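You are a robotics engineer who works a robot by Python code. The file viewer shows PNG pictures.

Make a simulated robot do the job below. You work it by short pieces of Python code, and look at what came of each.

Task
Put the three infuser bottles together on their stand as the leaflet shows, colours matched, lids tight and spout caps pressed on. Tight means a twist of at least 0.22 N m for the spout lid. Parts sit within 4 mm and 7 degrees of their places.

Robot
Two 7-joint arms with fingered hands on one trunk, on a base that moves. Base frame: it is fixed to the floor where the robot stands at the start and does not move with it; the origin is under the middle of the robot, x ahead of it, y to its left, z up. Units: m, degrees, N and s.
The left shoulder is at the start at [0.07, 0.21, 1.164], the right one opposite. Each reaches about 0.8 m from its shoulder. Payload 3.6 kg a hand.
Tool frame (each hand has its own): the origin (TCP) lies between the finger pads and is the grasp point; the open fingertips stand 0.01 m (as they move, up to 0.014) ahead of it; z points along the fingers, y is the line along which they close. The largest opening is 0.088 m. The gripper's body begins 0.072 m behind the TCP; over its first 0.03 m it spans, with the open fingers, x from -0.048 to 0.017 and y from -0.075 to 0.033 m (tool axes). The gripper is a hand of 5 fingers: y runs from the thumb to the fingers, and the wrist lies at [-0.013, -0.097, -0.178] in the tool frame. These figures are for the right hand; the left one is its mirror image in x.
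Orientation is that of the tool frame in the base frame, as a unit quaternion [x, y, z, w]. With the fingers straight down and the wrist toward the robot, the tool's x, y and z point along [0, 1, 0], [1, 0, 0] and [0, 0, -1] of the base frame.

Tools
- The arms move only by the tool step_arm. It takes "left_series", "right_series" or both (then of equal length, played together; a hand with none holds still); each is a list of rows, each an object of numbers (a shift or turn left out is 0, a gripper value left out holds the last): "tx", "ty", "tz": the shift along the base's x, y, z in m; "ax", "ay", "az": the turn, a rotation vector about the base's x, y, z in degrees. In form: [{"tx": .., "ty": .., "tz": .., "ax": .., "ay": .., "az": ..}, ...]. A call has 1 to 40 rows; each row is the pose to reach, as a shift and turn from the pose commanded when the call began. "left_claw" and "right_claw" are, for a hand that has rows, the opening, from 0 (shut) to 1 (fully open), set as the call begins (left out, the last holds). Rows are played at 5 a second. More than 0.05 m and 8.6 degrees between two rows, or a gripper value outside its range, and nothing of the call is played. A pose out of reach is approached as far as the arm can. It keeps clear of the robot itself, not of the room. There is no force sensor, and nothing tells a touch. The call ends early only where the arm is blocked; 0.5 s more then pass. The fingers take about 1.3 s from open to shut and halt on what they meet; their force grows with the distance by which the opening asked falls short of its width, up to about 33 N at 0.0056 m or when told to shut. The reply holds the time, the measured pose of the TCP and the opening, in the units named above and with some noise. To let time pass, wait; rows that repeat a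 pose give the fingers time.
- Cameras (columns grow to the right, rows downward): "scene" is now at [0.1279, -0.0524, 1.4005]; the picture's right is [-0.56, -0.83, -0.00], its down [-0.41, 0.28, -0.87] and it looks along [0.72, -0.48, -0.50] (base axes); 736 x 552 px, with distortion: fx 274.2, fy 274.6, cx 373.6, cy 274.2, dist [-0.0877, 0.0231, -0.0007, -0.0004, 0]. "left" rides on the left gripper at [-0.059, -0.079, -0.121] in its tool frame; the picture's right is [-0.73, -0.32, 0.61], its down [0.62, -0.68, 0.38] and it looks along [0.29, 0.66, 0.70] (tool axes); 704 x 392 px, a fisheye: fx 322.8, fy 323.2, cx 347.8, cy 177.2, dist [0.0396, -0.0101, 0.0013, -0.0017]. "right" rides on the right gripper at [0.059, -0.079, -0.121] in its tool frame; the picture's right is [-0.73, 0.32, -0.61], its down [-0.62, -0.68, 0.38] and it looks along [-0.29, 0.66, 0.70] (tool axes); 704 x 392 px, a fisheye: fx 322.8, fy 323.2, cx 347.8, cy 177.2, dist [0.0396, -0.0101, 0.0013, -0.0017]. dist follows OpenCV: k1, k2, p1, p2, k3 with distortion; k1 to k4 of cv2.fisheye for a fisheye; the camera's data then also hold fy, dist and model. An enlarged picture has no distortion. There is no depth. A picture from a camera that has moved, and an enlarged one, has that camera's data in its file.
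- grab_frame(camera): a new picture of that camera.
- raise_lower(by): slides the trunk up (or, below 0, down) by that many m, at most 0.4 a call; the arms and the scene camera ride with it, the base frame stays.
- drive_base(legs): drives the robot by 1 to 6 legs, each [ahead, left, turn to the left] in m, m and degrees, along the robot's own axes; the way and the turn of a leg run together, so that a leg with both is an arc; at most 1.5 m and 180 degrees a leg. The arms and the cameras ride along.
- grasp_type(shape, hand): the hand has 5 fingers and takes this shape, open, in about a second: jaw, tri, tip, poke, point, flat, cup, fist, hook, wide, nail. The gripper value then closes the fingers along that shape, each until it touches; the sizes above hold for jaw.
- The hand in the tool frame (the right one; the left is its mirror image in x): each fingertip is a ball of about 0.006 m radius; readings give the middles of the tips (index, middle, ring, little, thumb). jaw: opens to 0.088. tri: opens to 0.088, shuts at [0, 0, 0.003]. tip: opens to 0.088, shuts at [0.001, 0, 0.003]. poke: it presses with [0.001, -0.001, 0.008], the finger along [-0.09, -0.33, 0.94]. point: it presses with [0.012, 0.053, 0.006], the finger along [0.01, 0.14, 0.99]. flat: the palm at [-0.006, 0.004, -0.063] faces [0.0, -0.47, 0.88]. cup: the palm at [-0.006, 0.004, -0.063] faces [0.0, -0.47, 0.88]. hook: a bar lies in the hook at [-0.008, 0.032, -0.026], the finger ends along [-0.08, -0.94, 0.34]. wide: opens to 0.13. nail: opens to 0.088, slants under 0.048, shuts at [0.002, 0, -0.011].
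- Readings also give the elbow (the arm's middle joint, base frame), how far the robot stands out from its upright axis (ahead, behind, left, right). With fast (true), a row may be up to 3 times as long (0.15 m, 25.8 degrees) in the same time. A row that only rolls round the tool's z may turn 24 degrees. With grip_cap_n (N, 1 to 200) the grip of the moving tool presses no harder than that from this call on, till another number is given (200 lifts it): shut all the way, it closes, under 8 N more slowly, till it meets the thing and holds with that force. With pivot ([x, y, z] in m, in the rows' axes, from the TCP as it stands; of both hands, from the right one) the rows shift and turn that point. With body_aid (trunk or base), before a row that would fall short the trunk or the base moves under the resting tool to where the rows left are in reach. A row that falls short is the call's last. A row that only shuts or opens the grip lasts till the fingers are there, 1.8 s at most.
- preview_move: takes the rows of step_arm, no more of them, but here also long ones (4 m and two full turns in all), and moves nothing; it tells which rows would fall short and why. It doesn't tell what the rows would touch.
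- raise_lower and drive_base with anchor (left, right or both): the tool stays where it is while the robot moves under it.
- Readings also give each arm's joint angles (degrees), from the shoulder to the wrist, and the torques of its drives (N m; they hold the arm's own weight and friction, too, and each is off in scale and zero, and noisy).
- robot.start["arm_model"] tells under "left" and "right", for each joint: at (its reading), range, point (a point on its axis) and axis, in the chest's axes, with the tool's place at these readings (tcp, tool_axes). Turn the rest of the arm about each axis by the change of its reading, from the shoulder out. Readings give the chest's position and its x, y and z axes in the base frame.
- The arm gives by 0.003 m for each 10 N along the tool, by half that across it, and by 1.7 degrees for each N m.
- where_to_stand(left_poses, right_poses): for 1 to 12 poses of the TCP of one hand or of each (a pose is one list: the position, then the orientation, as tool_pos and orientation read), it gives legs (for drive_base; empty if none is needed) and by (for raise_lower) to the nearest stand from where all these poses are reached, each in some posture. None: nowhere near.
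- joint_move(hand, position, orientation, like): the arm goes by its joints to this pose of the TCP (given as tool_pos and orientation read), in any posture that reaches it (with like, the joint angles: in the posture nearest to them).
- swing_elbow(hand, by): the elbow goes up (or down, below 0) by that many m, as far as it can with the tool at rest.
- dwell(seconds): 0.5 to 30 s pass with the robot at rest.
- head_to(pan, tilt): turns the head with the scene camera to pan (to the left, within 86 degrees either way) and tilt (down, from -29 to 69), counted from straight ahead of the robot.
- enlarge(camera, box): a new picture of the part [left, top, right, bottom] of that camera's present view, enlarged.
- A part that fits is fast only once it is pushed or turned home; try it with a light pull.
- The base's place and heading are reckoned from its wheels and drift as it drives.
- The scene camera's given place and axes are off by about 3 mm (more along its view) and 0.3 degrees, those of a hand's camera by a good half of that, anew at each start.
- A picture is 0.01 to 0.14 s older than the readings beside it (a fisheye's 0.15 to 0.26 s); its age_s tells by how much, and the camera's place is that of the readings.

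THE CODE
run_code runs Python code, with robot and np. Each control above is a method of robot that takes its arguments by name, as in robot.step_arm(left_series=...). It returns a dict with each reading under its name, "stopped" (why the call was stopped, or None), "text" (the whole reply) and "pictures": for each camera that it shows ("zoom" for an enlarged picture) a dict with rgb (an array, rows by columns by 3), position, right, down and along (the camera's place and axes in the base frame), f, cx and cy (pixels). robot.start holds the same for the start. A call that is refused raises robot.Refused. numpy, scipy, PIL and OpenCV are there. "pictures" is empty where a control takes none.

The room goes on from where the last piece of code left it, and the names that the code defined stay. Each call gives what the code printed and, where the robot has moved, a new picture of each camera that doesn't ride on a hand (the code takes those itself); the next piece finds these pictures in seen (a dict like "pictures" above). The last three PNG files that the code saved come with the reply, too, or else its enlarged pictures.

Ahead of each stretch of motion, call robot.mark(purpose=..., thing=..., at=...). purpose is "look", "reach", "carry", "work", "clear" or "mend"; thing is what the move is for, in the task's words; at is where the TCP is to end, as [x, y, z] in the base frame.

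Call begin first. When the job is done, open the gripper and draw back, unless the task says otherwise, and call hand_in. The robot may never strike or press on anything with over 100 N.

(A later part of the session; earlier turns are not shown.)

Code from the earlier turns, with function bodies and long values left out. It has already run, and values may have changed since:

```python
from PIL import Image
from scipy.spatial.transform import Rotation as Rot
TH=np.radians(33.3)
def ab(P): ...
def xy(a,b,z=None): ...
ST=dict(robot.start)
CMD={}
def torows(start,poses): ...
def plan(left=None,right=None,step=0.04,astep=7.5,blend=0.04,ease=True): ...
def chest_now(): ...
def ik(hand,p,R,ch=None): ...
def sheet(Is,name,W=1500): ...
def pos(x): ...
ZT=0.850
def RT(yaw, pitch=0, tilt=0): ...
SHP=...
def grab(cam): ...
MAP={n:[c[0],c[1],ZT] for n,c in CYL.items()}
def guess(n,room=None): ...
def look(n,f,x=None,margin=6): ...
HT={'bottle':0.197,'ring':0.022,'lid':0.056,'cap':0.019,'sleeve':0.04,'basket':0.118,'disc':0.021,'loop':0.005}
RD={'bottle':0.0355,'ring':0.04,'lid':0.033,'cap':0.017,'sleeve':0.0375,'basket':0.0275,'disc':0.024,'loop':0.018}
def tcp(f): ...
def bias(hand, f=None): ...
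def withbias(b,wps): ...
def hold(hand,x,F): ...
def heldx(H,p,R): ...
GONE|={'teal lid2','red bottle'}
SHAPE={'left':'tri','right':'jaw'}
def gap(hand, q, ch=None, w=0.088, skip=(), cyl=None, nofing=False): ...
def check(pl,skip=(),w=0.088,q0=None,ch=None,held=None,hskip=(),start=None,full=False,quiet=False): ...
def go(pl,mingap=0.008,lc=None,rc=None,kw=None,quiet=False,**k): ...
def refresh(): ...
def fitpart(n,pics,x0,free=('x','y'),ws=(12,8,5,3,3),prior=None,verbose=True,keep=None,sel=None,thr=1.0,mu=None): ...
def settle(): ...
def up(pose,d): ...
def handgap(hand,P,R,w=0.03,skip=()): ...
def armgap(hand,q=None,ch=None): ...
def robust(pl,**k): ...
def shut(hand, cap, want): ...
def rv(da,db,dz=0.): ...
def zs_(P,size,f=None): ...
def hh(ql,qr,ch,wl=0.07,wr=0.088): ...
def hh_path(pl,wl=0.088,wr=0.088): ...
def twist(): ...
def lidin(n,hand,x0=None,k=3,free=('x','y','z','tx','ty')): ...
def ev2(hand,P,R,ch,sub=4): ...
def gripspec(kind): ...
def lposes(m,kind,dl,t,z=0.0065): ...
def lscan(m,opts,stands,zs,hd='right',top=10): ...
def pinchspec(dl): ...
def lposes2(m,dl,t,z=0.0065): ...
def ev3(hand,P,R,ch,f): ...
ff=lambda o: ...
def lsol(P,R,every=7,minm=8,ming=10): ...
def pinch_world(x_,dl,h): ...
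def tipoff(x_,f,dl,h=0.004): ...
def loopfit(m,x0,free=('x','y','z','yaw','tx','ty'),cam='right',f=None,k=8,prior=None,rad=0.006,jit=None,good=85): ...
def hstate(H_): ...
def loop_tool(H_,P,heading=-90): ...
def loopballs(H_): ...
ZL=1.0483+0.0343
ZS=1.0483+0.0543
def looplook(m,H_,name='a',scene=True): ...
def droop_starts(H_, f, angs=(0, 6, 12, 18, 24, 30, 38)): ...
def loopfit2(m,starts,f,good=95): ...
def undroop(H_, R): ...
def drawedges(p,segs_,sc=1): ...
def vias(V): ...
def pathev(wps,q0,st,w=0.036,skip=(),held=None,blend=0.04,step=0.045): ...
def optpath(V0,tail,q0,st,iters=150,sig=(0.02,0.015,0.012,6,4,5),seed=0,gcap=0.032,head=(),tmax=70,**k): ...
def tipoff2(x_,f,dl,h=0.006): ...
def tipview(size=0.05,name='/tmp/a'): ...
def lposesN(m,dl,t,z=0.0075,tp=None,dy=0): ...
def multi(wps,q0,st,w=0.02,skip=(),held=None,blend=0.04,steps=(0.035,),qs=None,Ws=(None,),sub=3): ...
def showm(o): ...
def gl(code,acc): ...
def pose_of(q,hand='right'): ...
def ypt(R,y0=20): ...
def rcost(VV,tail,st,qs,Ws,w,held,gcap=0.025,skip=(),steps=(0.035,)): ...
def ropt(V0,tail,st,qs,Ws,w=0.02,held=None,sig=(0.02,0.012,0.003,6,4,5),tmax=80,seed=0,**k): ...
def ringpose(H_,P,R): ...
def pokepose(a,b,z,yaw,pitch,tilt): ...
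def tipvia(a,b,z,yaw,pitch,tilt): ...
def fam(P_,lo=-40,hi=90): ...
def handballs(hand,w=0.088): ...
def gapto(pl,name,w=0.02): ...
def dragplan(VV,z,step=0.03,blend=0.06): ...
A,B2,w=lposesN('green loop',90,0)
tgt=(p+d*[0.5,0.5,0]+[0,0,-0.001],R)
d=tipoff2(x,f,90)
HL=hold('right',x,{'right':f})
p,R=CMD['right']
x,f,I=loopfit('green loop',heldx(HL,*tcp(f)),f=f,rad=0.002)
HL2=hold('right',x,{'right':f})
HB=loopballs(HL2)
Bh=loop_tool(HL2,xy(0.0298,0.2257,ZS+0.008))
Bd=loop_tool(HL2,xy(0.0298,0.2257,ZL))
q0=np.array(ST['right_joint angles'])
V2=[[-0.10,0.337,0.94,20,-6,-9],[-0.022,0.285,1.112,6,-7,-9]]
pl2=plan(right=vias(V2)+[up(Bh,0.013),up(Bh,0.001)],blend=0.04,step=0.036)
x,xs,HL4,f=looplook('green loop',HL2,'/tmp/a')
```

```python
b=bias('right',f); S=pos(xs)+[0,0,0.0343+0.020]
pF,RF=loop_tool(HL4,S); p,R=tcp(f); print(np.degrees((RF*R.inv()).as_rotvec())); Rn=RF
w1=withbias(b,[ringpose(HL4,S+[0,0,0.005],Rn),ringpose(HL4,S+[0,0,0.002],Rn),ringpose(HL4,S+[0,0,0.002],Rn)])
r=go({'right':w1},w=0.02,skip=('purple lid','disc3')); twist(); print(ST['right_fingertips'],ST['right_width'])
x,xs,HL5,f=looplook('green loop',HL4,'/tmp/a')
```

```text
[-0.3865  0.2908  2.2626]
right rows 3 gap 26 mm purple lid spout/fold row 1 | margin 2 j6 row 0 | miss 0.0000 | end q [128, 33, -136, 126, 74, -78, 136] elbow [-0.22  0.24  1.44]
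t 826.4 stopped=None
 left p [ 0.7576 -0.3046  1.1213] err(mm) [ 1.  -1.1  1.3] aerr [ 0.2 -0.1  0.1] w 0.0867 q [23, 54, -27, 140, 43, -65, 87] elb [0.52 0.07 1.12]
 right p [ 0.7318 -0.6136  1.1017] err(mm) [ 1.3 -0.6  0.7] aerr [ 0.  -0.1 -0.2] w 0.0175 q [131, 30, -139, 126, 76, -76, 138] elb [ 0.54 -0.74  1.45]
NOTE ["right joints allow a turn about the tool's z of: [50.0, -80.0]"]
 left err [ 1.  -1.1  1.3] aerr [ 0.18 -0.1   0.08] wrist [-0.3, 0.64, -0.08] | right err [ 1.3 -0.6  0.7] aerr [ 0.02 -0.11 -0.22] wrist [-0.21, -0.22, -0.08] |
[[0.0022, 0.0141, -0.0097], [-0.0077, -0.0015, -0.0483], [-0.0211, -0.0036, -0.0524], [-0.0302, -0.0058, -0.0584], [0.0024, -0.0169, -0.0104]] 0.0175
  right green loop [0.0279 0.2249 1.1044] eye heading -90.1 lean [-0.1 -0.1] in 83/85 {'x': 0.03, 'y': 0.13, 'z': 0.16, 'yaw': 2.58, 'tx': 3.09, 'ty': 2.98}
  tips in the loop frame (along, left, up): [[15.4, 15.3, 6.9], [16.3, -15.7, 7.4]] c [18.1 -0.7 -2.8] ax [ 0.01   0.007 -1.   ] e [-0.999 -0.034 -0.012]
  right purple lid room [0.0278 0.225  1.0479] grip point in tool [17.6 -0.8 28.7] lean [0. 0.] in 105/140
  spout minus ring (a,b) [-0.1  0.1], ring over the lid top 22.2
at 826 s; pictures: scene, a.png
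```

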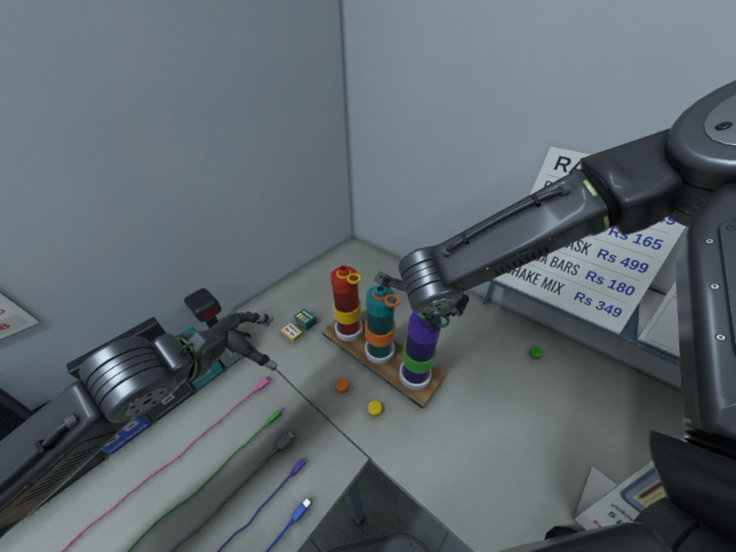

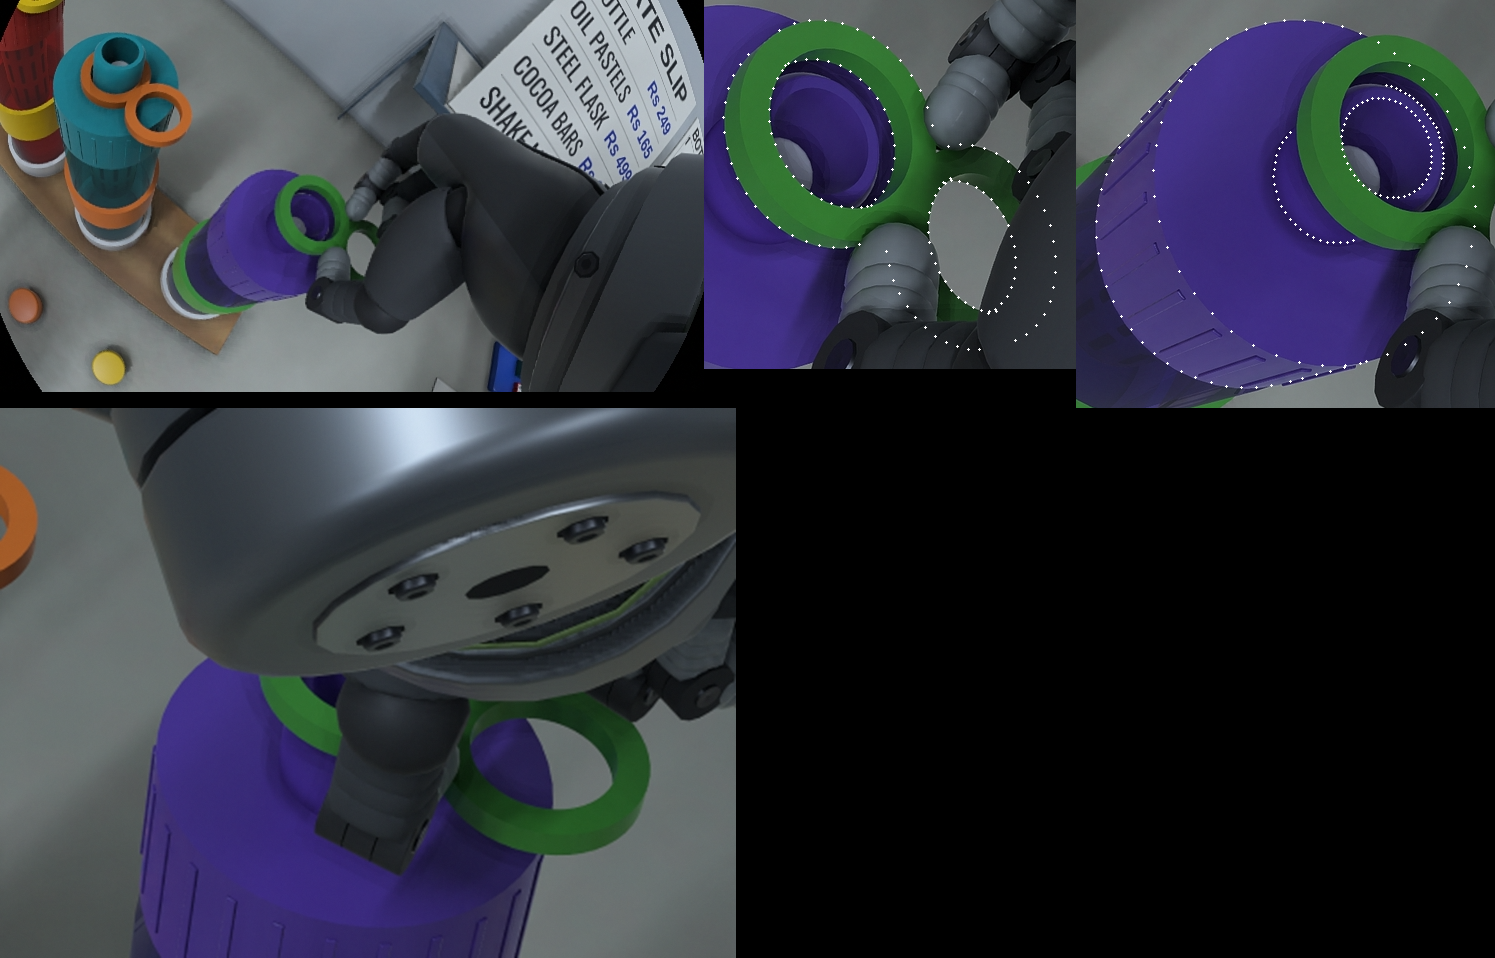

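```python
p,R=CMD['right']
r=go({'right':[(p+[0,0,-z_],R) for z_ in(0.002,0.005,0.008,0.008)]},w=0.02,skip=('purple lid','disc3')); twist(); print(ST['right_fingertips'],ST['right_width'])
x,xs,HL6,f=looplook('green loop',HL5,'/tmp/a')
```

```text
right rows 4 gap 19 mm purple lid spout/fold row 2 | margin 6 j6 row 0 | miss 0.0000 | end q [129, 30, -140, 126, 74, -75, 138] elbow [-0.21  0.24  1.45]
t 827.4 stopped=None
 left p [ 0.7577 -0.3046  1.1212] err(mm) [ 1.1 -1.1  1.2] aerr [0.1 0.  0.1] w 0.0867 q [23, 54, -27, 140, 43, -65, 87] elb [0.52 0.07 1.12]
 right p [ 0.7311 -0.6136  1.0925] err(mm) [ 0.6 -0.6 -0.5] aerr [-0.  -0.  -0.2] w 0.0175 q [130, 30, -139, 126, 74, -76, 138] elb [ 0.55 -0.74  1.45]
NOTE ["right joints allow a turn about the tool's z of: [60.0, -80.0]"]
 left err [ 1.1 -1.1  1.2] aerr [0.07 0.01 0.12] wrist [-0.21, 0.63, 0.01] | right err [ 0.6 -0.6 -0.5] aerr [-0.01 -0.01 -0.22] wrist [-0.27, -0.25, -0.06] |
[[0.0022, 0.0141, -0.0097], [-0.0077, -0.0015, -0.0483], [-0.0211, -0.0036, -0.0524], [-0.0302, -0.0058, -0.0584], [0.0018, -0.0165, -0.0109]] 0.0175
  right green loop [0.0284 0.2246 1.0972] eye heading -87.6 lean [ 0.2 -0.4] in 70/71 {'x': 0.03, 'y': 0.14, 'z': 0.18, 'yaw': 2.9, 'tx': 3.46, 'ty': 3.48}
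  tips in the loop frame (along, left, up): [[15.6, 15.0, 6.9], [15.6, -15.7, 7.6]] c [17.5 -1.1 -2.9] ax [ 0.01   0.017 -1.   ] e [-1.     0.011 -0.011]
  right purple lid room [0.0288 0.2247 1.0478] grip point in tool [17.7 -1.2 21.5] lean [0. 0.] in 119/146
  spout minus ring (a,b) [0.5 0.2], ring over the lid top 15.1
at 827 s; pictures: scene, a.png
```

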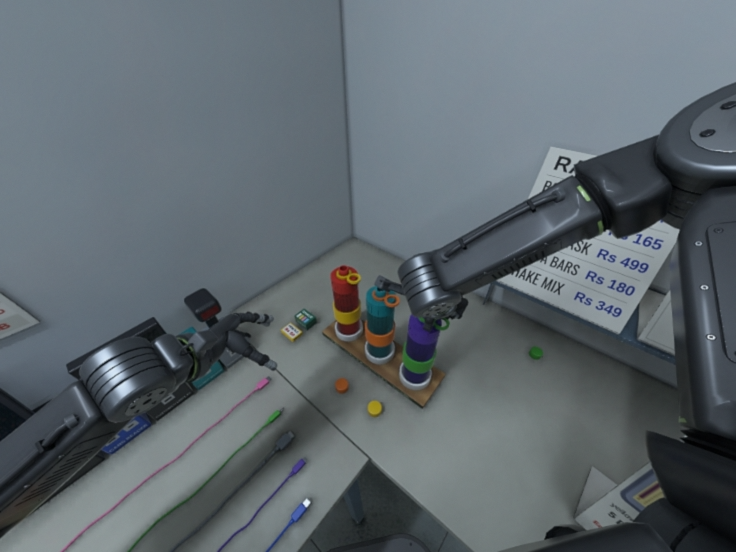

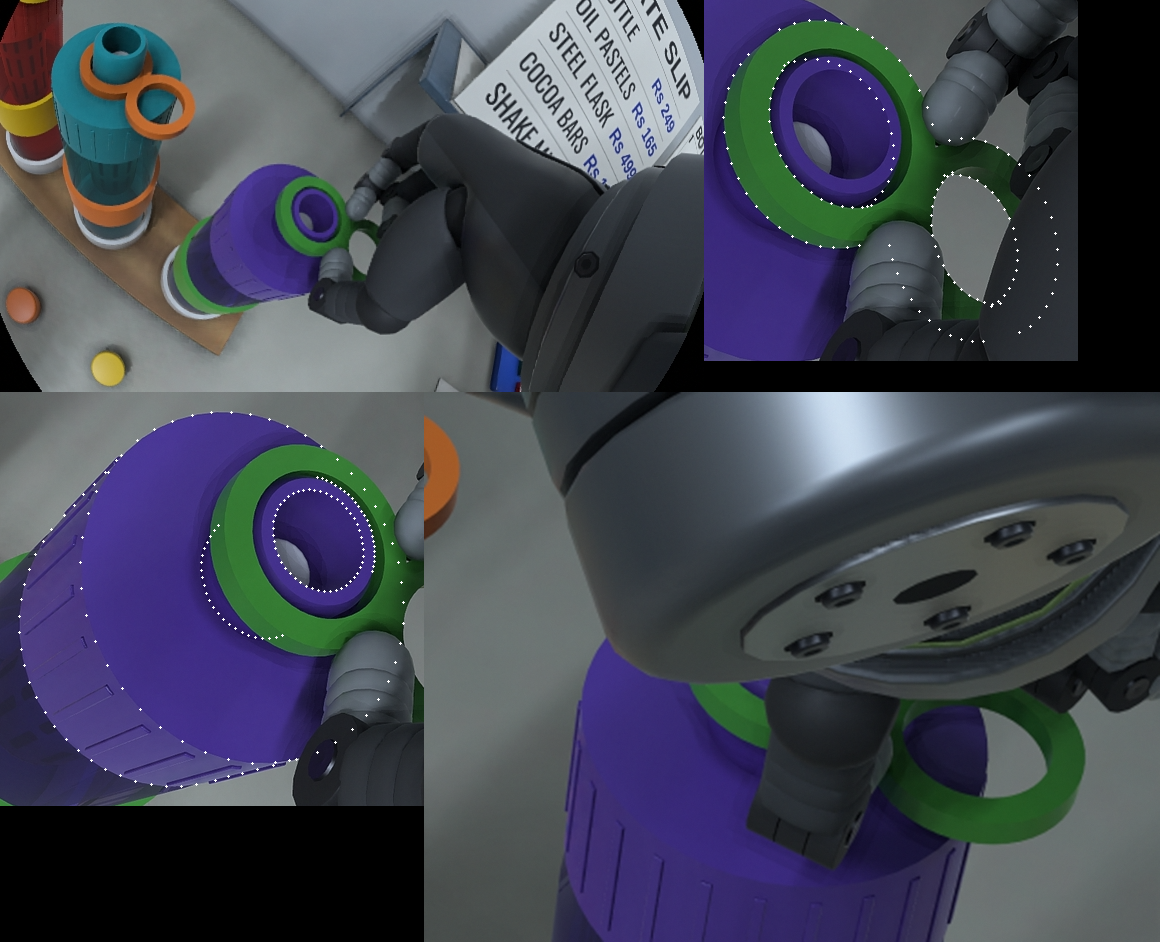

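```python
p,R=CMD['right']; cW=p+R.apply(HL6['c']); ps=[]
for k,dz in enumerate((0.004,0.008,0.0115,0.0133,0.0133)):
    Rk=Rot.from_euler('z',-1.6*min(1,(k+1)/3),degrees=True)*R; ps.append((cW+[0,0,-dz]-Rk.apply(HL6['c']),Rk))
r=go({'right':ps},w=0.02,skip=('purple lid','disc3','purple basket'),mingap=0.003); twist(); print(ST['right_fingertips'])
x,xs,HL7,f=looplook('green loop',HL6,'/tmp/a')
```

```text
right rows 5 gap 9 mm purple lid spout/fold row 3 | margin 6 j6 row 2 | miss 0.0000 | end q [127, 29, -140, 125, 73, -75, 141] elbow [-0.2   0.24  1.44]
t 828.6 stopped=None
 left p [ 0.7576 -0.3045  1.1212] err(mm) [ 1.  -1.   1.2] aerr [ 0.2 -0.1  0.1] w 0.0867 q [23, 54, -27, 140, 43, -65, 87] elb [0.52 0.07 1.12]
 right p [ 0.7304 -0.6135  1.0806] err(mm) [ 0.2 -0.9  0.9] aerr [-0.1  0.1 -0.1] w 0.0175 q [127, 29, -140, 126, 74, -76, 141] elb [ 0.55 -0.74  1.44]
NOTE ["right joints allow a turn about the tool's z of: [60.0, -80.0]"]
 left err [ 1.  -1.   1.2] aerr [ 0.18 -0.1   0.08] wrist [-0.28, 0.69, -0.04] | right err [ 0.2 -0.9  0.9] aerr [-0.15  0.07 -0.15] wrist [-0.27, -0.23, -0.05] |
[[0.0022, 0.0141, -0.0097], [-0.0077, -0.0015, -0.0483], [-0.0211, -0.0036, -0.0524], [-0.0302, -0.0058, -0.0584], [0.0013, -0.0165, -0.0106]]
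  right green loop [0.027  0.226  1.0828] eye heading -89.1 lean [ 0.3 -0.5] in 60/63 {'x': 0.03, 'y': 0.15, 'z': 0.19, 'yaw': 2.95, 'tx': 3.71, 'ty': 3.88}
  tips in the loop frame (along, left, up): [[15.5, 14.9, 6.9], [16.1, -15.7, 7.4]] c [17.5 -1.1 -2.9] ax [ 0.008  0.016 -1.   ] e [-1.     0.011 -0.008]
  right purple lid room [0.0276 0.2254 1.0467] grip point in tool [18.  -1.8  8.2] lean [0. 0.] in 122/131
  spout minus ring (a,b) [ 0.6 -0.6], ring over the lid top 1.8
at 829 s; pictures: scene, a.png
```

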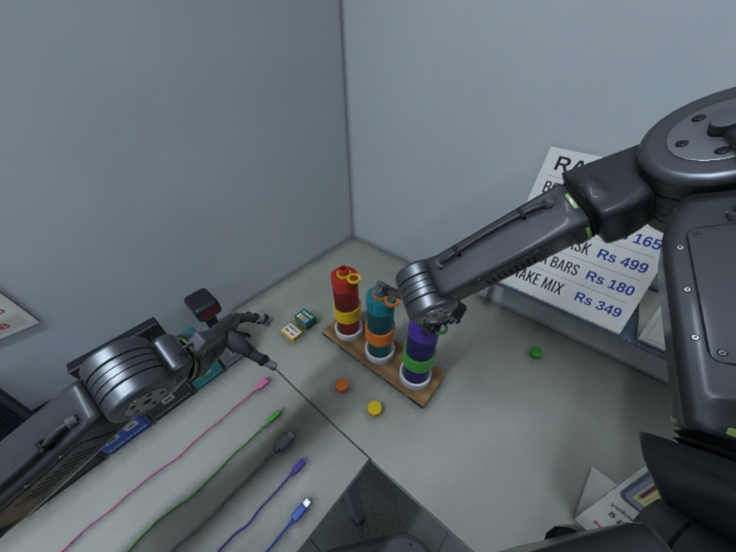

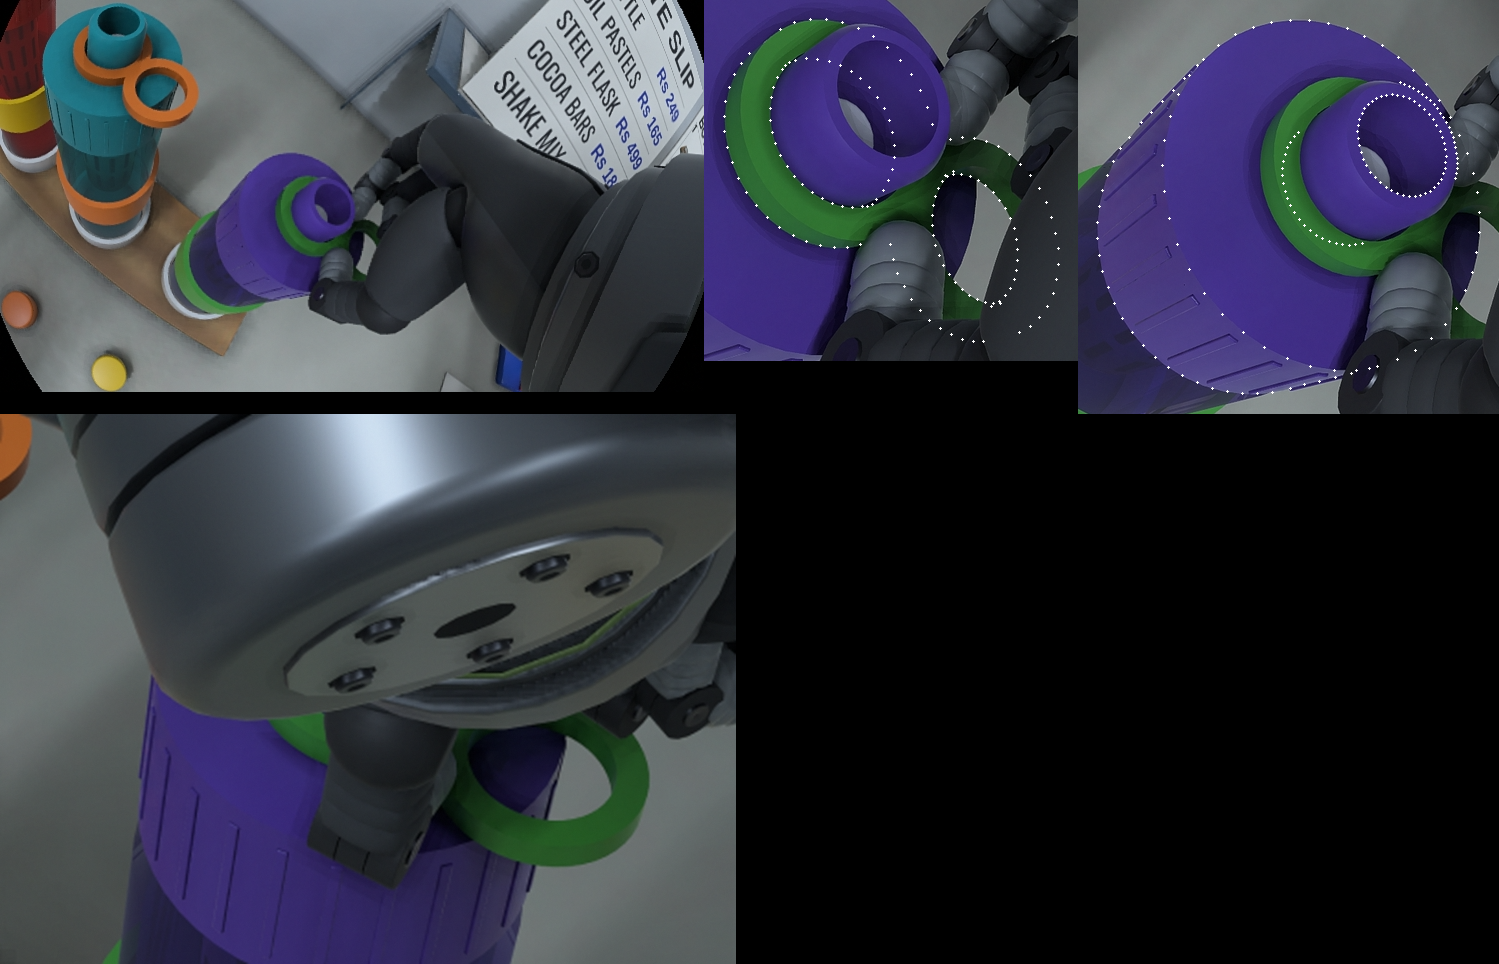

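```python
p,R=CMD['right']
r=go({'right':[(p+[0,0,-0.001],R)]},w=0.02,skip=('purple lid','disc3','purple basket'),mingap=0.003); twist()
p,R=CMD['right']
robot.mark(purpose='clear',thing='green loop',at=[float(v) for v in p+[0,0,0.04]])
r=go({'right':[(p,R)]*2+[(p+[0,0,z_]+rv(-z_*0.15,0),R) for z_ in(0.006,0.018,0.032,0.04)]},rc=0.40,w=0.036,skip=('purple lid','disc3','purple basket'),mingap=0.003); twist()
f=grab('right'); x0=dict(x=xy(0.0285,0.2257)[0],y=xy(0.0285,0.2257)[1],z=ZL,yaw=TH-np.pi)
x,f,I=loopfit('green loop',x0,f=f,rad=0.002,good=70); xs,_,I2,_=lidin('purple lid','right',free=('x','y','z')); print('ring over the lid top %.1f'%((x['z']-xs['z']-0.0343)*1000))
sheet([Image.fromarray(f['rgb']),I,I2,zs_(pos(x),0.09)],'/tmp/a')
```

```text
right rows 1 gap 9 mm purple lid spout/fold row 0 | margin 6 j6 row 0 | miss 0.0000 | end q [127, 29, -140, 125, 73, -75, 141] elbow [-0.2   0.24  1.44]
t 829.0 stopped=None
 left p [ 0.7575 -0.3045  1.1212] err(mm) [ 0.9 -1.   1.2] aerr [ 0.2 -0.1  0.1] w 0.0867 q [23, 54, -27, 140, 43, -65, 87] elb [0.52 0.07 1.12]
 right p [ 0.7306 -0.6131  1.0802] err(mm) [ 0.4 -0.5  1.5] aerr [-0.1  0.1 -0.1] w 0.0175 q [127, 29, -140, 125, 74, -76, 141] elb [ 0.55 -0.74  1.44]
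NOTE ["right joints allow a turn about the tool's z of: [60.0, -80.0]"]
 left err [ 0.9 -1.   1.2] aerr [ 0.18 -0.1   0.08] wrist [-0.29, 0.65, -0.04] | right err [ 0.4 -0.5  1.5] aerr [-0.15  0.07 -0.15] wrist [-0.17, -0.19, -0.05] |
right rows 6 gap 9 mm purple lid spout/fold row 0 | margin 4 j6 row 5 | miss 0.0001 | end q [133, 32, -138, 127, 78, -77, 136] elbow [-0.23  0.23  1.46]
t 831.5 stopped=None
 left p [ 0.7576 -0.3045  1.1212] err(mm) [ 1.  -1.   1.2] aerr [0.1 0.  0.1] w 0.0867 q [23, 54, -27, 140, 43, -65, 87] elb [0.53 0.06 1.13]
 right p [ 0.7263 -0.6153  1.1179] err(mm) [ 1.2  0.5 -0.8] aerr [-0.1 -0.  -0.1] w 0.0347 q [136, 29, -141, 127, 80, -74, 137] elb [ 0.53 -0.74  1.47]
NOTE ["right joints allow a turn about the tool's z of: [50.0, -90.0]"]
 left err [ 1.  -1.   1.2] aerr [0.07 0.01 0.12] wrist [-0.34, 0.64, -0.03] | right err [ 1.2  0.5 -0.8] aerr [-0.11 -0.04 -0.15] wrist [-0.21, -0.18, -0.11] |
  right green loop [0.0277 0.2246 1.0832] eye heading -88.3 lean [-0.1  0.1] in 86/89 {'x': 0.03, 'y': 0.13, 'z': 0.24, 'yaw': 2.02, 'tx': 3.98, 'ty': 3.59}
  right purple lid room [0.0282 0.2249 1.0488] grip point in tool [22.6 -1.2 43.9] lean [0. 0.] in 128/151
ring over the lid top 0.1
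at 832 s; pictures: scene, a.png
```

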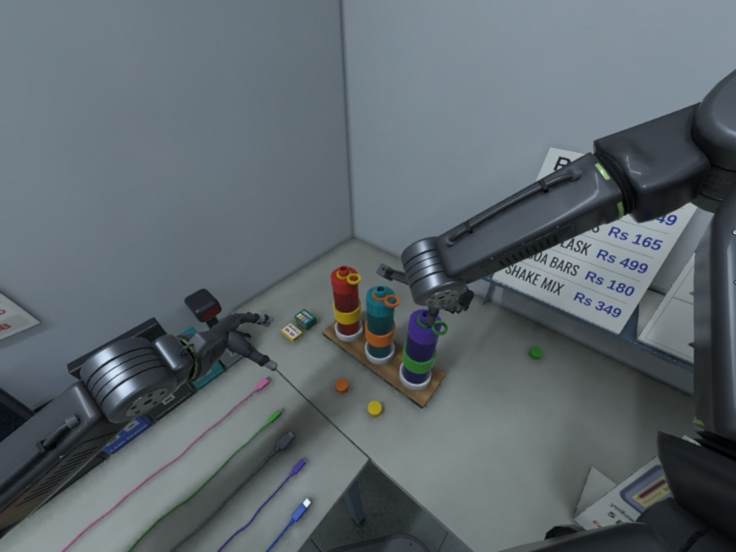

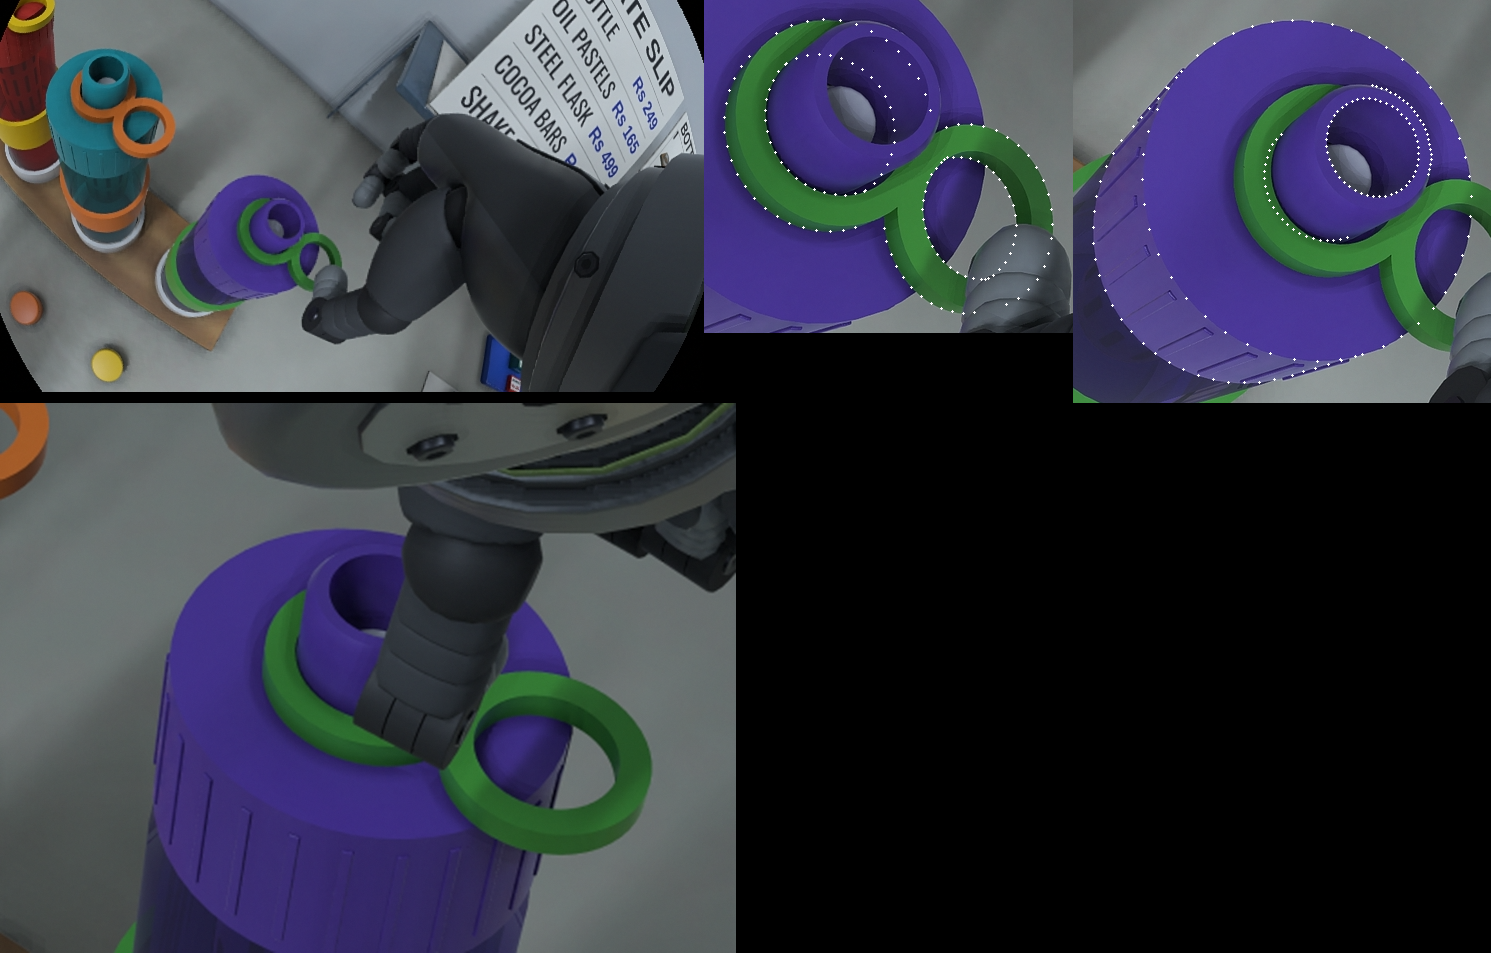

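```python
GONE.discard('green loop'); MAP['green loop']=[0.0285,0.2255,1.0826,x['yaw']-TH]
for n_ in('purple lid',): MAP[n_]=[0.0287,0.2255,1.0483]
refresh()
SHAPE['right']='tri'; ca,cb=MAP['green cap'][:2]
TRI=np.array([0,0,0.003])
def cappose(a,b,z,yaw,pitch,tilt,h=0.011): R=RT(yaw,pitch,tilt); return xy(a,b,z+h)-R.apply(TRI),R
res=[]
for yaw in range(0,91,10):
  for pitch in(0,5,10):
    for tilt in(0,10,15,20,25,30,35):
        P_=cappose(ca,cb,ZT+0.004,yaw,pitch,tilt); hg=handgap('right',*P_,0.05,('green cap',))
        if hg[0]<0.004: continue
        sol,d_=ik('right',*P_)
        if not len(sol): continue
        sol=sol[(sol[:,7]>12)&(sol[:,2]<-60)&(np.abs(sol[:,4]-20)<75)&(sol[:,5]<0)]; o=[(gap('right',s[:7],None,0.05,('!green cap','table')),s) for s in sol[::3]]
        if o: g,s=max(o,key=lambda o:o[0][0]); res.append((g,yaw,pitch,tilt,s))
for pitch in(0,5,10):
  for tilt in(0,10,15,20,25,30,35):
    rr=sorted([r_ for r_ in res if r_[2]==pitch and r_[3]==tilt],key=lambda r_:-r_[0][0])[:2]
    for g,yaw,_,_,s in rr: print(yaw,pitch,tilt,'%.0f %s/%s'%(g[0]*1000,g[1],g[2]),np.round(s[:8]).astype(int).tolist())
```

```text
30 0 25 7 shelf/fore [38, 69, -69, 83, 22, -51, 57, 30]
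40 0 25 6 shelf/fore [34, 71, -66, 84, 21, -42, 51, 39]
40 0 30 13 shelf/fore [51, 71, -89, 85, 17, -46, 60, 35]
50 0 30 11 shelf/fore [49, 73, -88, 85, 14, -36, 55, 45]
40 0 35 22 shelf/fore [55, 69, -96, 85, 14, -50, 62, 31]
50 0 35 21 board/fore [47, 72, -87, 86, 9, -42, 57, 39]
0 5 0 3 shelf/fore [35, 71, -67, 83, 24, -49, 94, 32]
10 5 10 4 shelf/fore [36, 70, -68, 83, 23, -51, 81, 30]
0 5 10 3 shelf/fore [40, 67, -71, 81, 25, -59, 87, 22]
20 5 15 7 shelf/fore [34, 70, -67, 84, 21, -47, 72, 34]
10 5 15 7 shelf/fore [38, 68, -70, 82, 22, -56, 78, 25]
10 5 20 9 shelf/fore [45, 66, -78, 81, 22, -60, 78, 21]
20 5 20 9 shelf/fore [52, 70, -90, 84, 21, -51, 78, 30]
30 5 25 16 shelf/fore [50, 71, -89, 85, 15, -47, 71, 34]
40 5 25 14 shelf/fore [48, 74, -88, 86, 11, -38, 68, 43]
30 5 30 22 shelf/fore [55, 69, -96, 85, 13, -52, 72, 29]
40 5 30 20 board/fore [47, 72, -87, 86, 8, -43, 67, 38]
50 5 35 25 shelf/fore [63, 73, -111, 87, -3, -39, 74, 36]
40 5 35 25 shelf/fore [69, 69, -117, 86, 6, -48, 77, 30]
0 10 0 15 shelf/fore [49, 72, -88, 85, 17, -49, 108, 32]
10 10 0 13 shelf/fore [40, 74, -78, 85, 13, -40, 101, 41]
10 10 10 16 shelf/fore [49, 71, -88, 85, 16, -50, 95, 31]
20 10 10 15 shelf/fore [40, 74, -79, 85, 12, -41, 88, 40]
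10 10 15 19 shelf/fore [50, 69, -89, 85, 16, -55, 91, 26]
20 10 15 18 shelf/fore [48, 72, -88, 86, 12, -45, 87, 36]
20 10 20 20 board/fore [48, 71, -88, 86, 11, -50, 84, 31]
10 10 20 20 shelf/fore [56, 67, -96, 84, 17, -58, 90, 23]
20 10 25 23 board/fore [54, 69, -95, 85, 11, -55, 83, 26]
30 10 25 23 shelf/fore [64, 71, -111, 87, 6, -45, 87, 36]
40 10 30 27 shelf/fore [63, 72, -111, 87, -3, -42, 84, 36]
30 10 30 27 shelf/fore [68, 69, -116, 87, 6, -50, 87, 31]
30 10 35 33 shelf/fore [66, 67, -114, 86, 5, -55, 83, 26]
40 10 35 30 shelf/fore [76, 68, -130, 87, -3, -47, 90, 17]
at 832 s; pictures: none, as the robot has not moved
```

```python
SHAPE['right']='tip'; TRI=np.array([0.0003,0,0.0033]); q0=np.array(ST['right_joint angles'])
print('open here',gap('right',q0,None,0.088,()))
for att in((40,0,35),(45,0,38),(50,0,40),(40,0,40),(35,0,42)):
    print(att,fam(cappose(ca,cb,ZT+0.002,*att),lo=30)); 
for yaw in(20,35,45,60,80):
  for tl in(38,):
    P_=cappose(0.0287,0.2255,1.0875,yaw,0,tl); sol,d_=ik('right',*P_); s=sol[(sol[:,2]<-30)&(sol[:,5]<0)&(sol[:,0]>30)]
    print(yaw,tl,np.round(s[s[:,7].argmax(),:8]).astype(int).tolist() if len(s) else None,handgap('right',*P_,0.033))
print(SHP['cap'],RD['cap'],HT['cap'])
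```

```text
open here (0.030688390592457815, 'purple lid', np.str_('finger'))
(40, 0, 35) 33,67,-67 z1.18 -5b | 38,68,-73 z1.19 2b | 43,68,-81 z1.19 10b | 49,68,-88 z1.20 18b | 54,68,-95 z1.21 22s | 60,68,-102 z1.22 20s | 65,67,-109 z1.22 19s | 69,67,-116 z1.23 18s | 74,66,-122 z1.24 17s | 78,64,-128 z1.24 16s | 81,63,-133 z1.25 15s | 84,62,-138 z1.25 14s | 87,60,-143 z1.26 14s
(45, 0, 38) 31,68,-65 z1.18 -8b | 36,68,-72 z1.18 -1b | 41,69,-79 z1.19 7b | 47,69,-87 z1.20 14b | 52,69,-94 z1.21 22b | 58,69,-102 z1.21 26s | 63,68,-109 z1.22 24s | 68,67,-116 z1.23 23s | 73,66,-122 z1.23 22s | 77,65,-128 z1.24 21s | 80,64,-133 z1.25 20s | 83,62,-139 z1.25 19s | 86,61,-143 z1.26 18s
(50, 0, 40) 33,69,-70 z1.19 -2b | 39,70,-78 z1.19 5b | 45,70,-86 z1.20 12b | 51,70,-94 z1.21 20b | 56,70,-101 z1.21 27b | 62,69,-109 z1.22 28s | 67,68,-116 z1.23 27s | 72,67,-122 z1.23 25s | 76,66,-129 z1.24 24s | 80,65,-134 z1.25 23s | 83,63,-139 z1.25 22s
(40, 0, 40) 33,65,-67 z1.17 -12b | 38,66,-74 z1.18 -4b | 43,66,-80 z1.19 4b | 48,66,-87 z1.19 12b | 53,66,-94 z1.20 20b | 58,66,-101 z1.21 28b | 62,66,-108 z1.21 27s | 67,65,-114 z1.22 25s | 71,64,-120 z1.23 24s | 75,63,-126 z1.23 23s | 78,62,-131 z1.24 22s | 81,60,-136 z1.25 21s | 84,59,-140 z1.25 20s
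(35, 0, 42) 32,62,-64 z1.16 -19b | 36,63,-69 z1.17 -11b | 40,63,-75 z1.17 -3b | 44,64,-82 z1.18 5b | 49,64,-88 z1.19 13b | 53,64,-94 z1.19 21b | 58,63,-100 z1.20 29b | 62,63,-106 z1.21 28s | 66,62,-112 z1.21 27s | 70,62,-118 z1.22 25s | 73,60,-123 z1.23 24s | 76,59,-128 z1.23 23s | 79,58,-133 z1.24 22s | 82,57,-138 z1.24 21s | 84,55,-142 z1.25 21s
20 38 [129, 3, -146, 106, 95, -80, 98, 1] (0.020359372445497525, 'purple lid spout', np.str_('fold'))
35 38 [129, 9, -143, 115, 81, -78, 96, 3] (0.02035937244549752, 'purple lid spout', np.str_('fold'))
45 38 [130, 12, -143, 121, 72, -76, 94, 4] (0.02035937244549751, 'purple lid spout', np.str_('fold'))
60 38 [129, 21, -141, 128, 57, -76, 87, 5] (0.020359372445497542, 'purple lid spout', np.str_('fold'))
80 38 [125, 37, -137, 135, 39, -71, 69, 9] (0.020359372445497546, 'purple lid spout', np.str_('fold'))
{'r': np.float64(0.01653460373670371), 'h': np.float64(0.018398124720667274)} 0.017 0.019
at 832 s; pictures: none, as the robot has not moved
```

```python
for nm,(a_,b_) in(('purple',(0.0287,0.2255)),('teal',(0.145,0.2252)),('red',(0.2587,0.225))):
  for tl in((38,0) if nm=='purple' else (0,)):
    s_=''
    for yaw in range(20,161,14):
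        P_=cappose(a_,b_,1.095,yaw,0,tl); sol,d_=ik('right',*P_); s=sol[(sol[:,2]<-30)&(sol[:,5]<0)&(sol[:,0]>30)] if len(sol) else []
        if len(s): s=s[s[:,7].argmax()]; print(nm,tl,yaw,np.round(s[:8]).astype(int).tolist(),np.round(ab(s[8:]),2),armgap('right',s[:7])[:2])
for nm in('yellow cap','orange cap'):
    for yaw in range(20,161,20):
        P_=cappose(*MAP[nm][:2],ZT,yaw,0,0); sol,d_=ik('right',*P_); s=sol[(sol[:,2]<-30)&(sol[:,5]<0)&(sol[:,0]>30)] if len(sol) else []
        if len(s): s=s[s[:,7].argmax()]; g=gap('right',s[:7],None,0.055,('!'+nm,'table')); print(nm,yaw,np.round(s[:8]).astype(int).tolist(),np.round(ab(s[8:]),2),'%.0f %s/%s'%(g[0]*1000,g[1],g[2]),'hh %.0f'%(hh(np.array(ST['left_joint angles']),s[:7],chest_now(),0.088,0.055)[0]*1000))
```

```text
purple 38 20 [130, 3, -146, 106, 96, -80, 97, 1] [-0.11  0.15  1.47] (156, 'teal lid spout')
purple 38 34 [130, 9, -143, 115, 83, -79, 95, 2] [-0.13  0.17  1.47] (158, 'purple lid spout')
purple 38 48 [130, 15, -141, 122, 70, -77, 91, 4] [-0.15  0.19  1.47] (158, 'purple lid spout')
purple 38 62 [131, 22, -141, 129, 56, -74, 85, 6] [-0.18  0.21  1.46] (158, 'purple lid spout')
purple 38 76 [127, 34, -138, 135, 43, -73, 72, 8] [-0.23  0.25  1.43] (158, 'purple lid spout')
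purple 38 90 [128, 43, -140, 138, 34, -63, 61, 6] [-0.27  0.26  1.42] (158, 'purple lid spout')
purple 38 104 [127, 54, -139, 138, 31, -51, 43, 6] [-0.32  0.27  1.39] (155, 'green loop eye')
purple 38 118 [124, 63, -136, 136, 38, -37, 19, 8] [-0.36  0.28  1.36] (153, 'green loop eye')
purple 38 132 [121, 69, -132, 132, 62, -26, -17, 12] [-0.39  0.28  1.34] (152, 'green loop eye')
purple 38 146 [118, 71, -128, 125, 101, -25, -66, 19] [-0.39  0.27  1.33] (152, 'green loop eye')
purple 38 160 [110, 71, -120, 118, 127, -35, -100, 26] [-0.39  0.28  1.32] (140, 'signs2')
purple 0 20 [129, 37, -136, 127, 68, -71, 120, 10] [-0.24  0.25  1.44] (161, 'purple lid spout')
purple 0 34 [126, 45, -132, 129, 61, -68, 105, 13] [-0.28  0.27  1.41] (161, 'purple lid spout')
purple 0 48 [124, 52, -130, 129, 58, -61, 88, 15] [-0.31  0.28  1.39] (161, 'purple lid spout')
purple 0 62 [124, 56, -131, 128, 61, -52, 71, 16] [-0.33  0.28  1.38] (161, 'purple lid spout')
purple 0 76 [120, 61, -125, 126, 69, -46, 47, 18] [-0.34  0.28  1.36] (161, 'purple lid spout')
purple 0 90 [117, 63, -122, 122, 83, -42, 21, 22] [-0.35  0.28  1.35] (158, 'signs2')
purple 0 104 [112, 63, -117, 117, 99, -43, -6, 27] [-0.35  0.28  1.34] (147, 'signs2')
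purple 0 118 [106, 62, -110, 111, 112, -48, -29, 33] [-0.34  0.29  1.33] (136, 'signs2')
purple 0 132 [108, 59, -114, 105, 125, -53, -51, 28] [-0.32  0.29  1.34] (132, 'signs2')
purple 0 146 [113, 53, -121, 99, 138, -58, -71, 23] [-0.3   0.29  1.35] (129, 'signs2')
purple 0 160 [115, 47, -126, 93, 146, -65, -87, 16] [-0.27  0.28  1.37] (124, 'signs2')
teal 0 20 [121, 19, -131, 101, 77, -67, 112, 14] [-0.15  0.22  1.43] (161, 'teal lid spout')
teal 0 34 [120, 25, -129, 104, 71, -62, 101, 18] [-0.17  0.23  1.42] (157, 'purple lid spout')
teal 0 48 [116, 32, -123, 106, 66, -57, 86, 24] [-0.19  0.26  1.39] (149, 'purple lid spout')
teal 0 62 [110, 38, -116, 106, 67, -53, 67, 28] [-0.22  0.27  1.37] (144, 'purple lid spout')
teal 0 76 [106, 41, -111, 104, 73, -48, 45, 33] [-0.23  0.28  1.35] (142, 'purple lid spout')
teal 0 90 [103, 43, -109, 100, 86, -44, 21, 37] [-0.24  0.28  1.34] (142, 'purple lid spout')
teal 0 104 [103, 42, -109, 95, 103, -42, -6, 38] [-0.23  0.28  1.34] (145, 'purple lid spout')
teal 0 118 [103, 40, -109, 88, 119, -46, -32, 35] [-0.22  0.28  1.34] (143, 'signs2')
teal 0 132 [104, 37, -112, 81, 133, -53, -55, 28] [-0.2   0.27  1.34] (142, 'signs2')
teal 0 146 [104, 32, -114, 72, 143, -62, -73, 19] [-0.18  0.26  1.34] (139, 'signs2')
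teal 0 160 [106, 25, -122, 63, 154, -72, -91, 9] [-0.15  0.25  1.35] (146, 'signs2')
red 0 20 [111, 1, -130, 66, 88, -65, 96, 16] [-0.06  0.16  1.38] (161, 'red lid spout')
red 0 34 [110, 7, -124, 72, 80, -60, 86, 21] [-0.08  0.19  1.38] (157, 'teal lid spout')
red 0 48 [107, 13, -118, 75, 76, -55, 73, 26] [-0.1   0.21  1.37] (149, 'teal lid spout')
red 0 62 [105, 17, -115, 76, 79, -49, 55, 32] [-0.12  0.22  1.36] (144, 'teal lid spout')
red 0 76 [102, 20, -111, 74, 86, -45, 34, 36] [-0.13  0.23  1.34] (142, 'teal lid spout')
red 0 90 [100, 21, -109, 69, 100, -43, 8, 38] [-0.13  0.24  1.33] (142, 'teal lid spout')
red 0 104 [100, 19, -109, 62, 118, -45, -20, 36] [-0.12  0.23  1.33] (145, 'teal lid spout')
red 0 118 [98, 16, -109, 52, 132, -52, -45, 29] [-0.1   0.22  1.32] (150, 'teal lid spout')
red 0 132 [97, 9, -114, 37, 147, -64, -68, 17] [-0.08  0.2   1.32] (154, 'teal lid spout')
yellow cap 20 [90, 3, -142, 108, 47, -74, 156, 5] [-0.06  0.18  1.27] 28 stand/finger hh 118
yellow cap 40 [87, 13, -139, 113, 29, -72, 139, 8] [-0.1   0.22  1.25] 36 stand/finger hh 139
yellow cap 60 [80, 27, -131, 115, 15, -64, 114, 16] [-0.16  0.25  1.22] 37 stand/fold hh 166
yellow cap 80 [67, 39, -114, 114, 14, -50, 79, 30] [-0.23  0.26  1.18] 38 stand/fold hh 195
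yellow cap 100 [66, 42, -111, 111, 27, -35, 50, 33] [-0.25  0.27  1.18] 31 green sleeve/palm hh 213
yellow cap 120 [65, 43, -106, 105, 60, -27, 2, 39] [-0.25  0.27  1.18] 4 purple lid/wrist hh 211
yellow cap 140 [64, 41, -101, 98, 91, -35, -44, 46] [-0.24  0.26  1.17] -29 purple lid/wrist hh 210
yellow cap 160 [69, 35, -107, 90, 112, -43, -74, 38] [-0.21  0.26  1.19] -45 purple lid/fore hh 207
orange cap 20 [86, -5, -136, 85, 56, -69, 140, 11] [-0.04  0.14  1.25] 35 stand/finger hh 46
orange cap 40 [84, 4, -132, 92, 40, -65, 127, 15] [-0.06  0.18  1.24] 39 table/fold hh 71
orange cap 60 [78, 15, -122, 95, 28, -58, 104, 23] [-0.11  0.21  1.21] 25 purple lid/fore hh 99
orange cap 80 [69, 23, -110, 95, 27, -46, 73, 35] [-0.15  0.23  1.18] 9 purple lid/fore hh 126
orange cap 100 [64, 27, -101, 91, 43, -36, 35, 45] [-0.18  0.24  1.16] -5 green loop eye/fore hh 150
orange cap 120 [63, 27, -97, 85, 73, -33, -11, 48] [-0.18  0.23  1.16] -29 purple lid/fore hh 169
orange cap 140 [68, 22, -103, 75, 106, -37, -53, 44] [-0.15  0.23  1.17] -46 purple lid/fore hh 172
orange cap 160 [72, 15, -110, 63, 128, -48, -84, 33] [-0.11  0.21  1.19] -40 teal bottle/wrist hh 166
at 832 s; pictures: none, as the robot has not moved
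```

```python
SHAPE['right']='tri'; TRI=np.array([0,0,0.003]); q0=np.array(ST['right_joint angles'])
print('open here',gap('right',q0,None,0.088,()))
fs=grab('scene')
for nm in('yellow cap','orange cap','green cap'):
    g=guess(nm); p_=look(nm,fs,g); x_=fitpart(nm,[p_],g,('x','y'),ws=(10,6,4,3),verbose=False); print(nm,ab(pos(x_)),np.round((pos(x_)-pos(g))*1000,1),x_['_in'],x_['_n'])
m='yellow cap'; A=cappose(*MAP[m][:2],ZT,78,0,0)
VY=optpath([[-0.02,0.13,1.135,35,0,0],[0.03,0.085,1.0,70,0,0]],[up(A,0.06),up(A,0.028)],q0,CMD['right'],iters=250,tmax=50,w=0.06,gcap=0.04,head=[up(CMD['right'],0.008)])
plY=plan(right=[up(CMD['right'],0.008)]+vias(VY)+[up(A,0.06),up(A,0.028)],blend=0.04); c=check(plY,w=0.06,full=True); print(robust(plY,w=0.06)); hh_path(plY)
```

```text
open here (0.030688390592457815, 'purple lid', np.str_('finger'))
yellow cap [0.057  0.0969 0.8499] [ 0.  -0.1  0. ] 57 58
orange cap [0.158  0.0895 0.8499] [ 0.2 -0.   0. ] 57 58
green cap [-0.2014  0.502   0.8499] [ 0.1 -0.1  0. ] 55 55
start [91.558  0.018  0.    12.    14.98 ]
end [11.894  0.021  8.861 16.    16.615] [85, 32, -131, 119, 14, -51, 98] 249
[[0.07, 0.16, 1.206, 18.515, -6.011, -7.93], [0.143, 0.093, 1.049, 90.084, -3.304, -5.337]]
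right rows 19 gap 21 mm yellow cap/thumb row 18 | margin 7 j3 row 0 | miss 0.0001 | end q [85, 32, -131, 119, 14, -51, 98] elbow [-0.19  0.27  1.25]
    [138, 30, -139, 127, 82, -73, 133] 26 purple lid spout/finger
    [140, 30, -135, 126, 85, -71, 128] 44 purple lid spout/finger
    [141, 30, -131, 124, 88, -69, 122] 69 purple lid spout/finger
    [140, 30, -128, 123, 89, -66, 116] 88 purple lid spout/finger
    [138, 30, -128, 123, 86, -63, 112] 85 teal lid spout/finger
    [136, 30, -128, 124, 82, -59, 109] 72 teal lid spout/finger
    [133, 30, -129, 124, 78, -55, 105] 61 teal lid spout/finger
    [131, 29, -129, 123, 74, -51, 101] 54 teal lid/finger
    [128, 29, -130, 122, 71, -47, 96] 47 teal lid/finger
    [125, 28, -130, 121, 69, -43, 91] 48 teal lid/finger
    [123, 27, -131, 119, 67, -38, 86] 48 teal lid/fold
    [120, 25, -132, 117, 66, -34, 79] 43 teal lid/fold
    [118, 24, -133, 114, 67, -29, 72] 45 teal lid/fold
    [113, 24, -133, 115, 56, -30, 76] 46 teal lid/fold
    [106, 28, -131, 119, 42, -37, 84] 47 teal lid/fold
    [99, 31, -131, 121, 31, -44, 91] 49 purple lid/palm
    [92, 33, -131, 122, 22, -49, 95] 51 purple bottle/palm
    [87, 33, -131, 121, 16, -51, 98] 32 yellow cap/thumb
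    [85, 32, -131, 119, 14, -51, 98] 21 yellow cap/thumb
   right gap 21 margin 7 miss 0.000 end [85, 32, -131, 119, 14, -51, 98]
   right gap 21 margin 3 miss 0.000 end [86, 31, -133, 119, 14, -50, 100]
   right gap 21 margin 4 miss 0.000 end [84, 33, -130, 119, 15, -51, 96]
0.02112608901523578
hand to hand 92 ('finger', 'finger')
at 832 s; pictures: 2256_zoom.png, 2257_zoom.png, 2258_zoom.png
```

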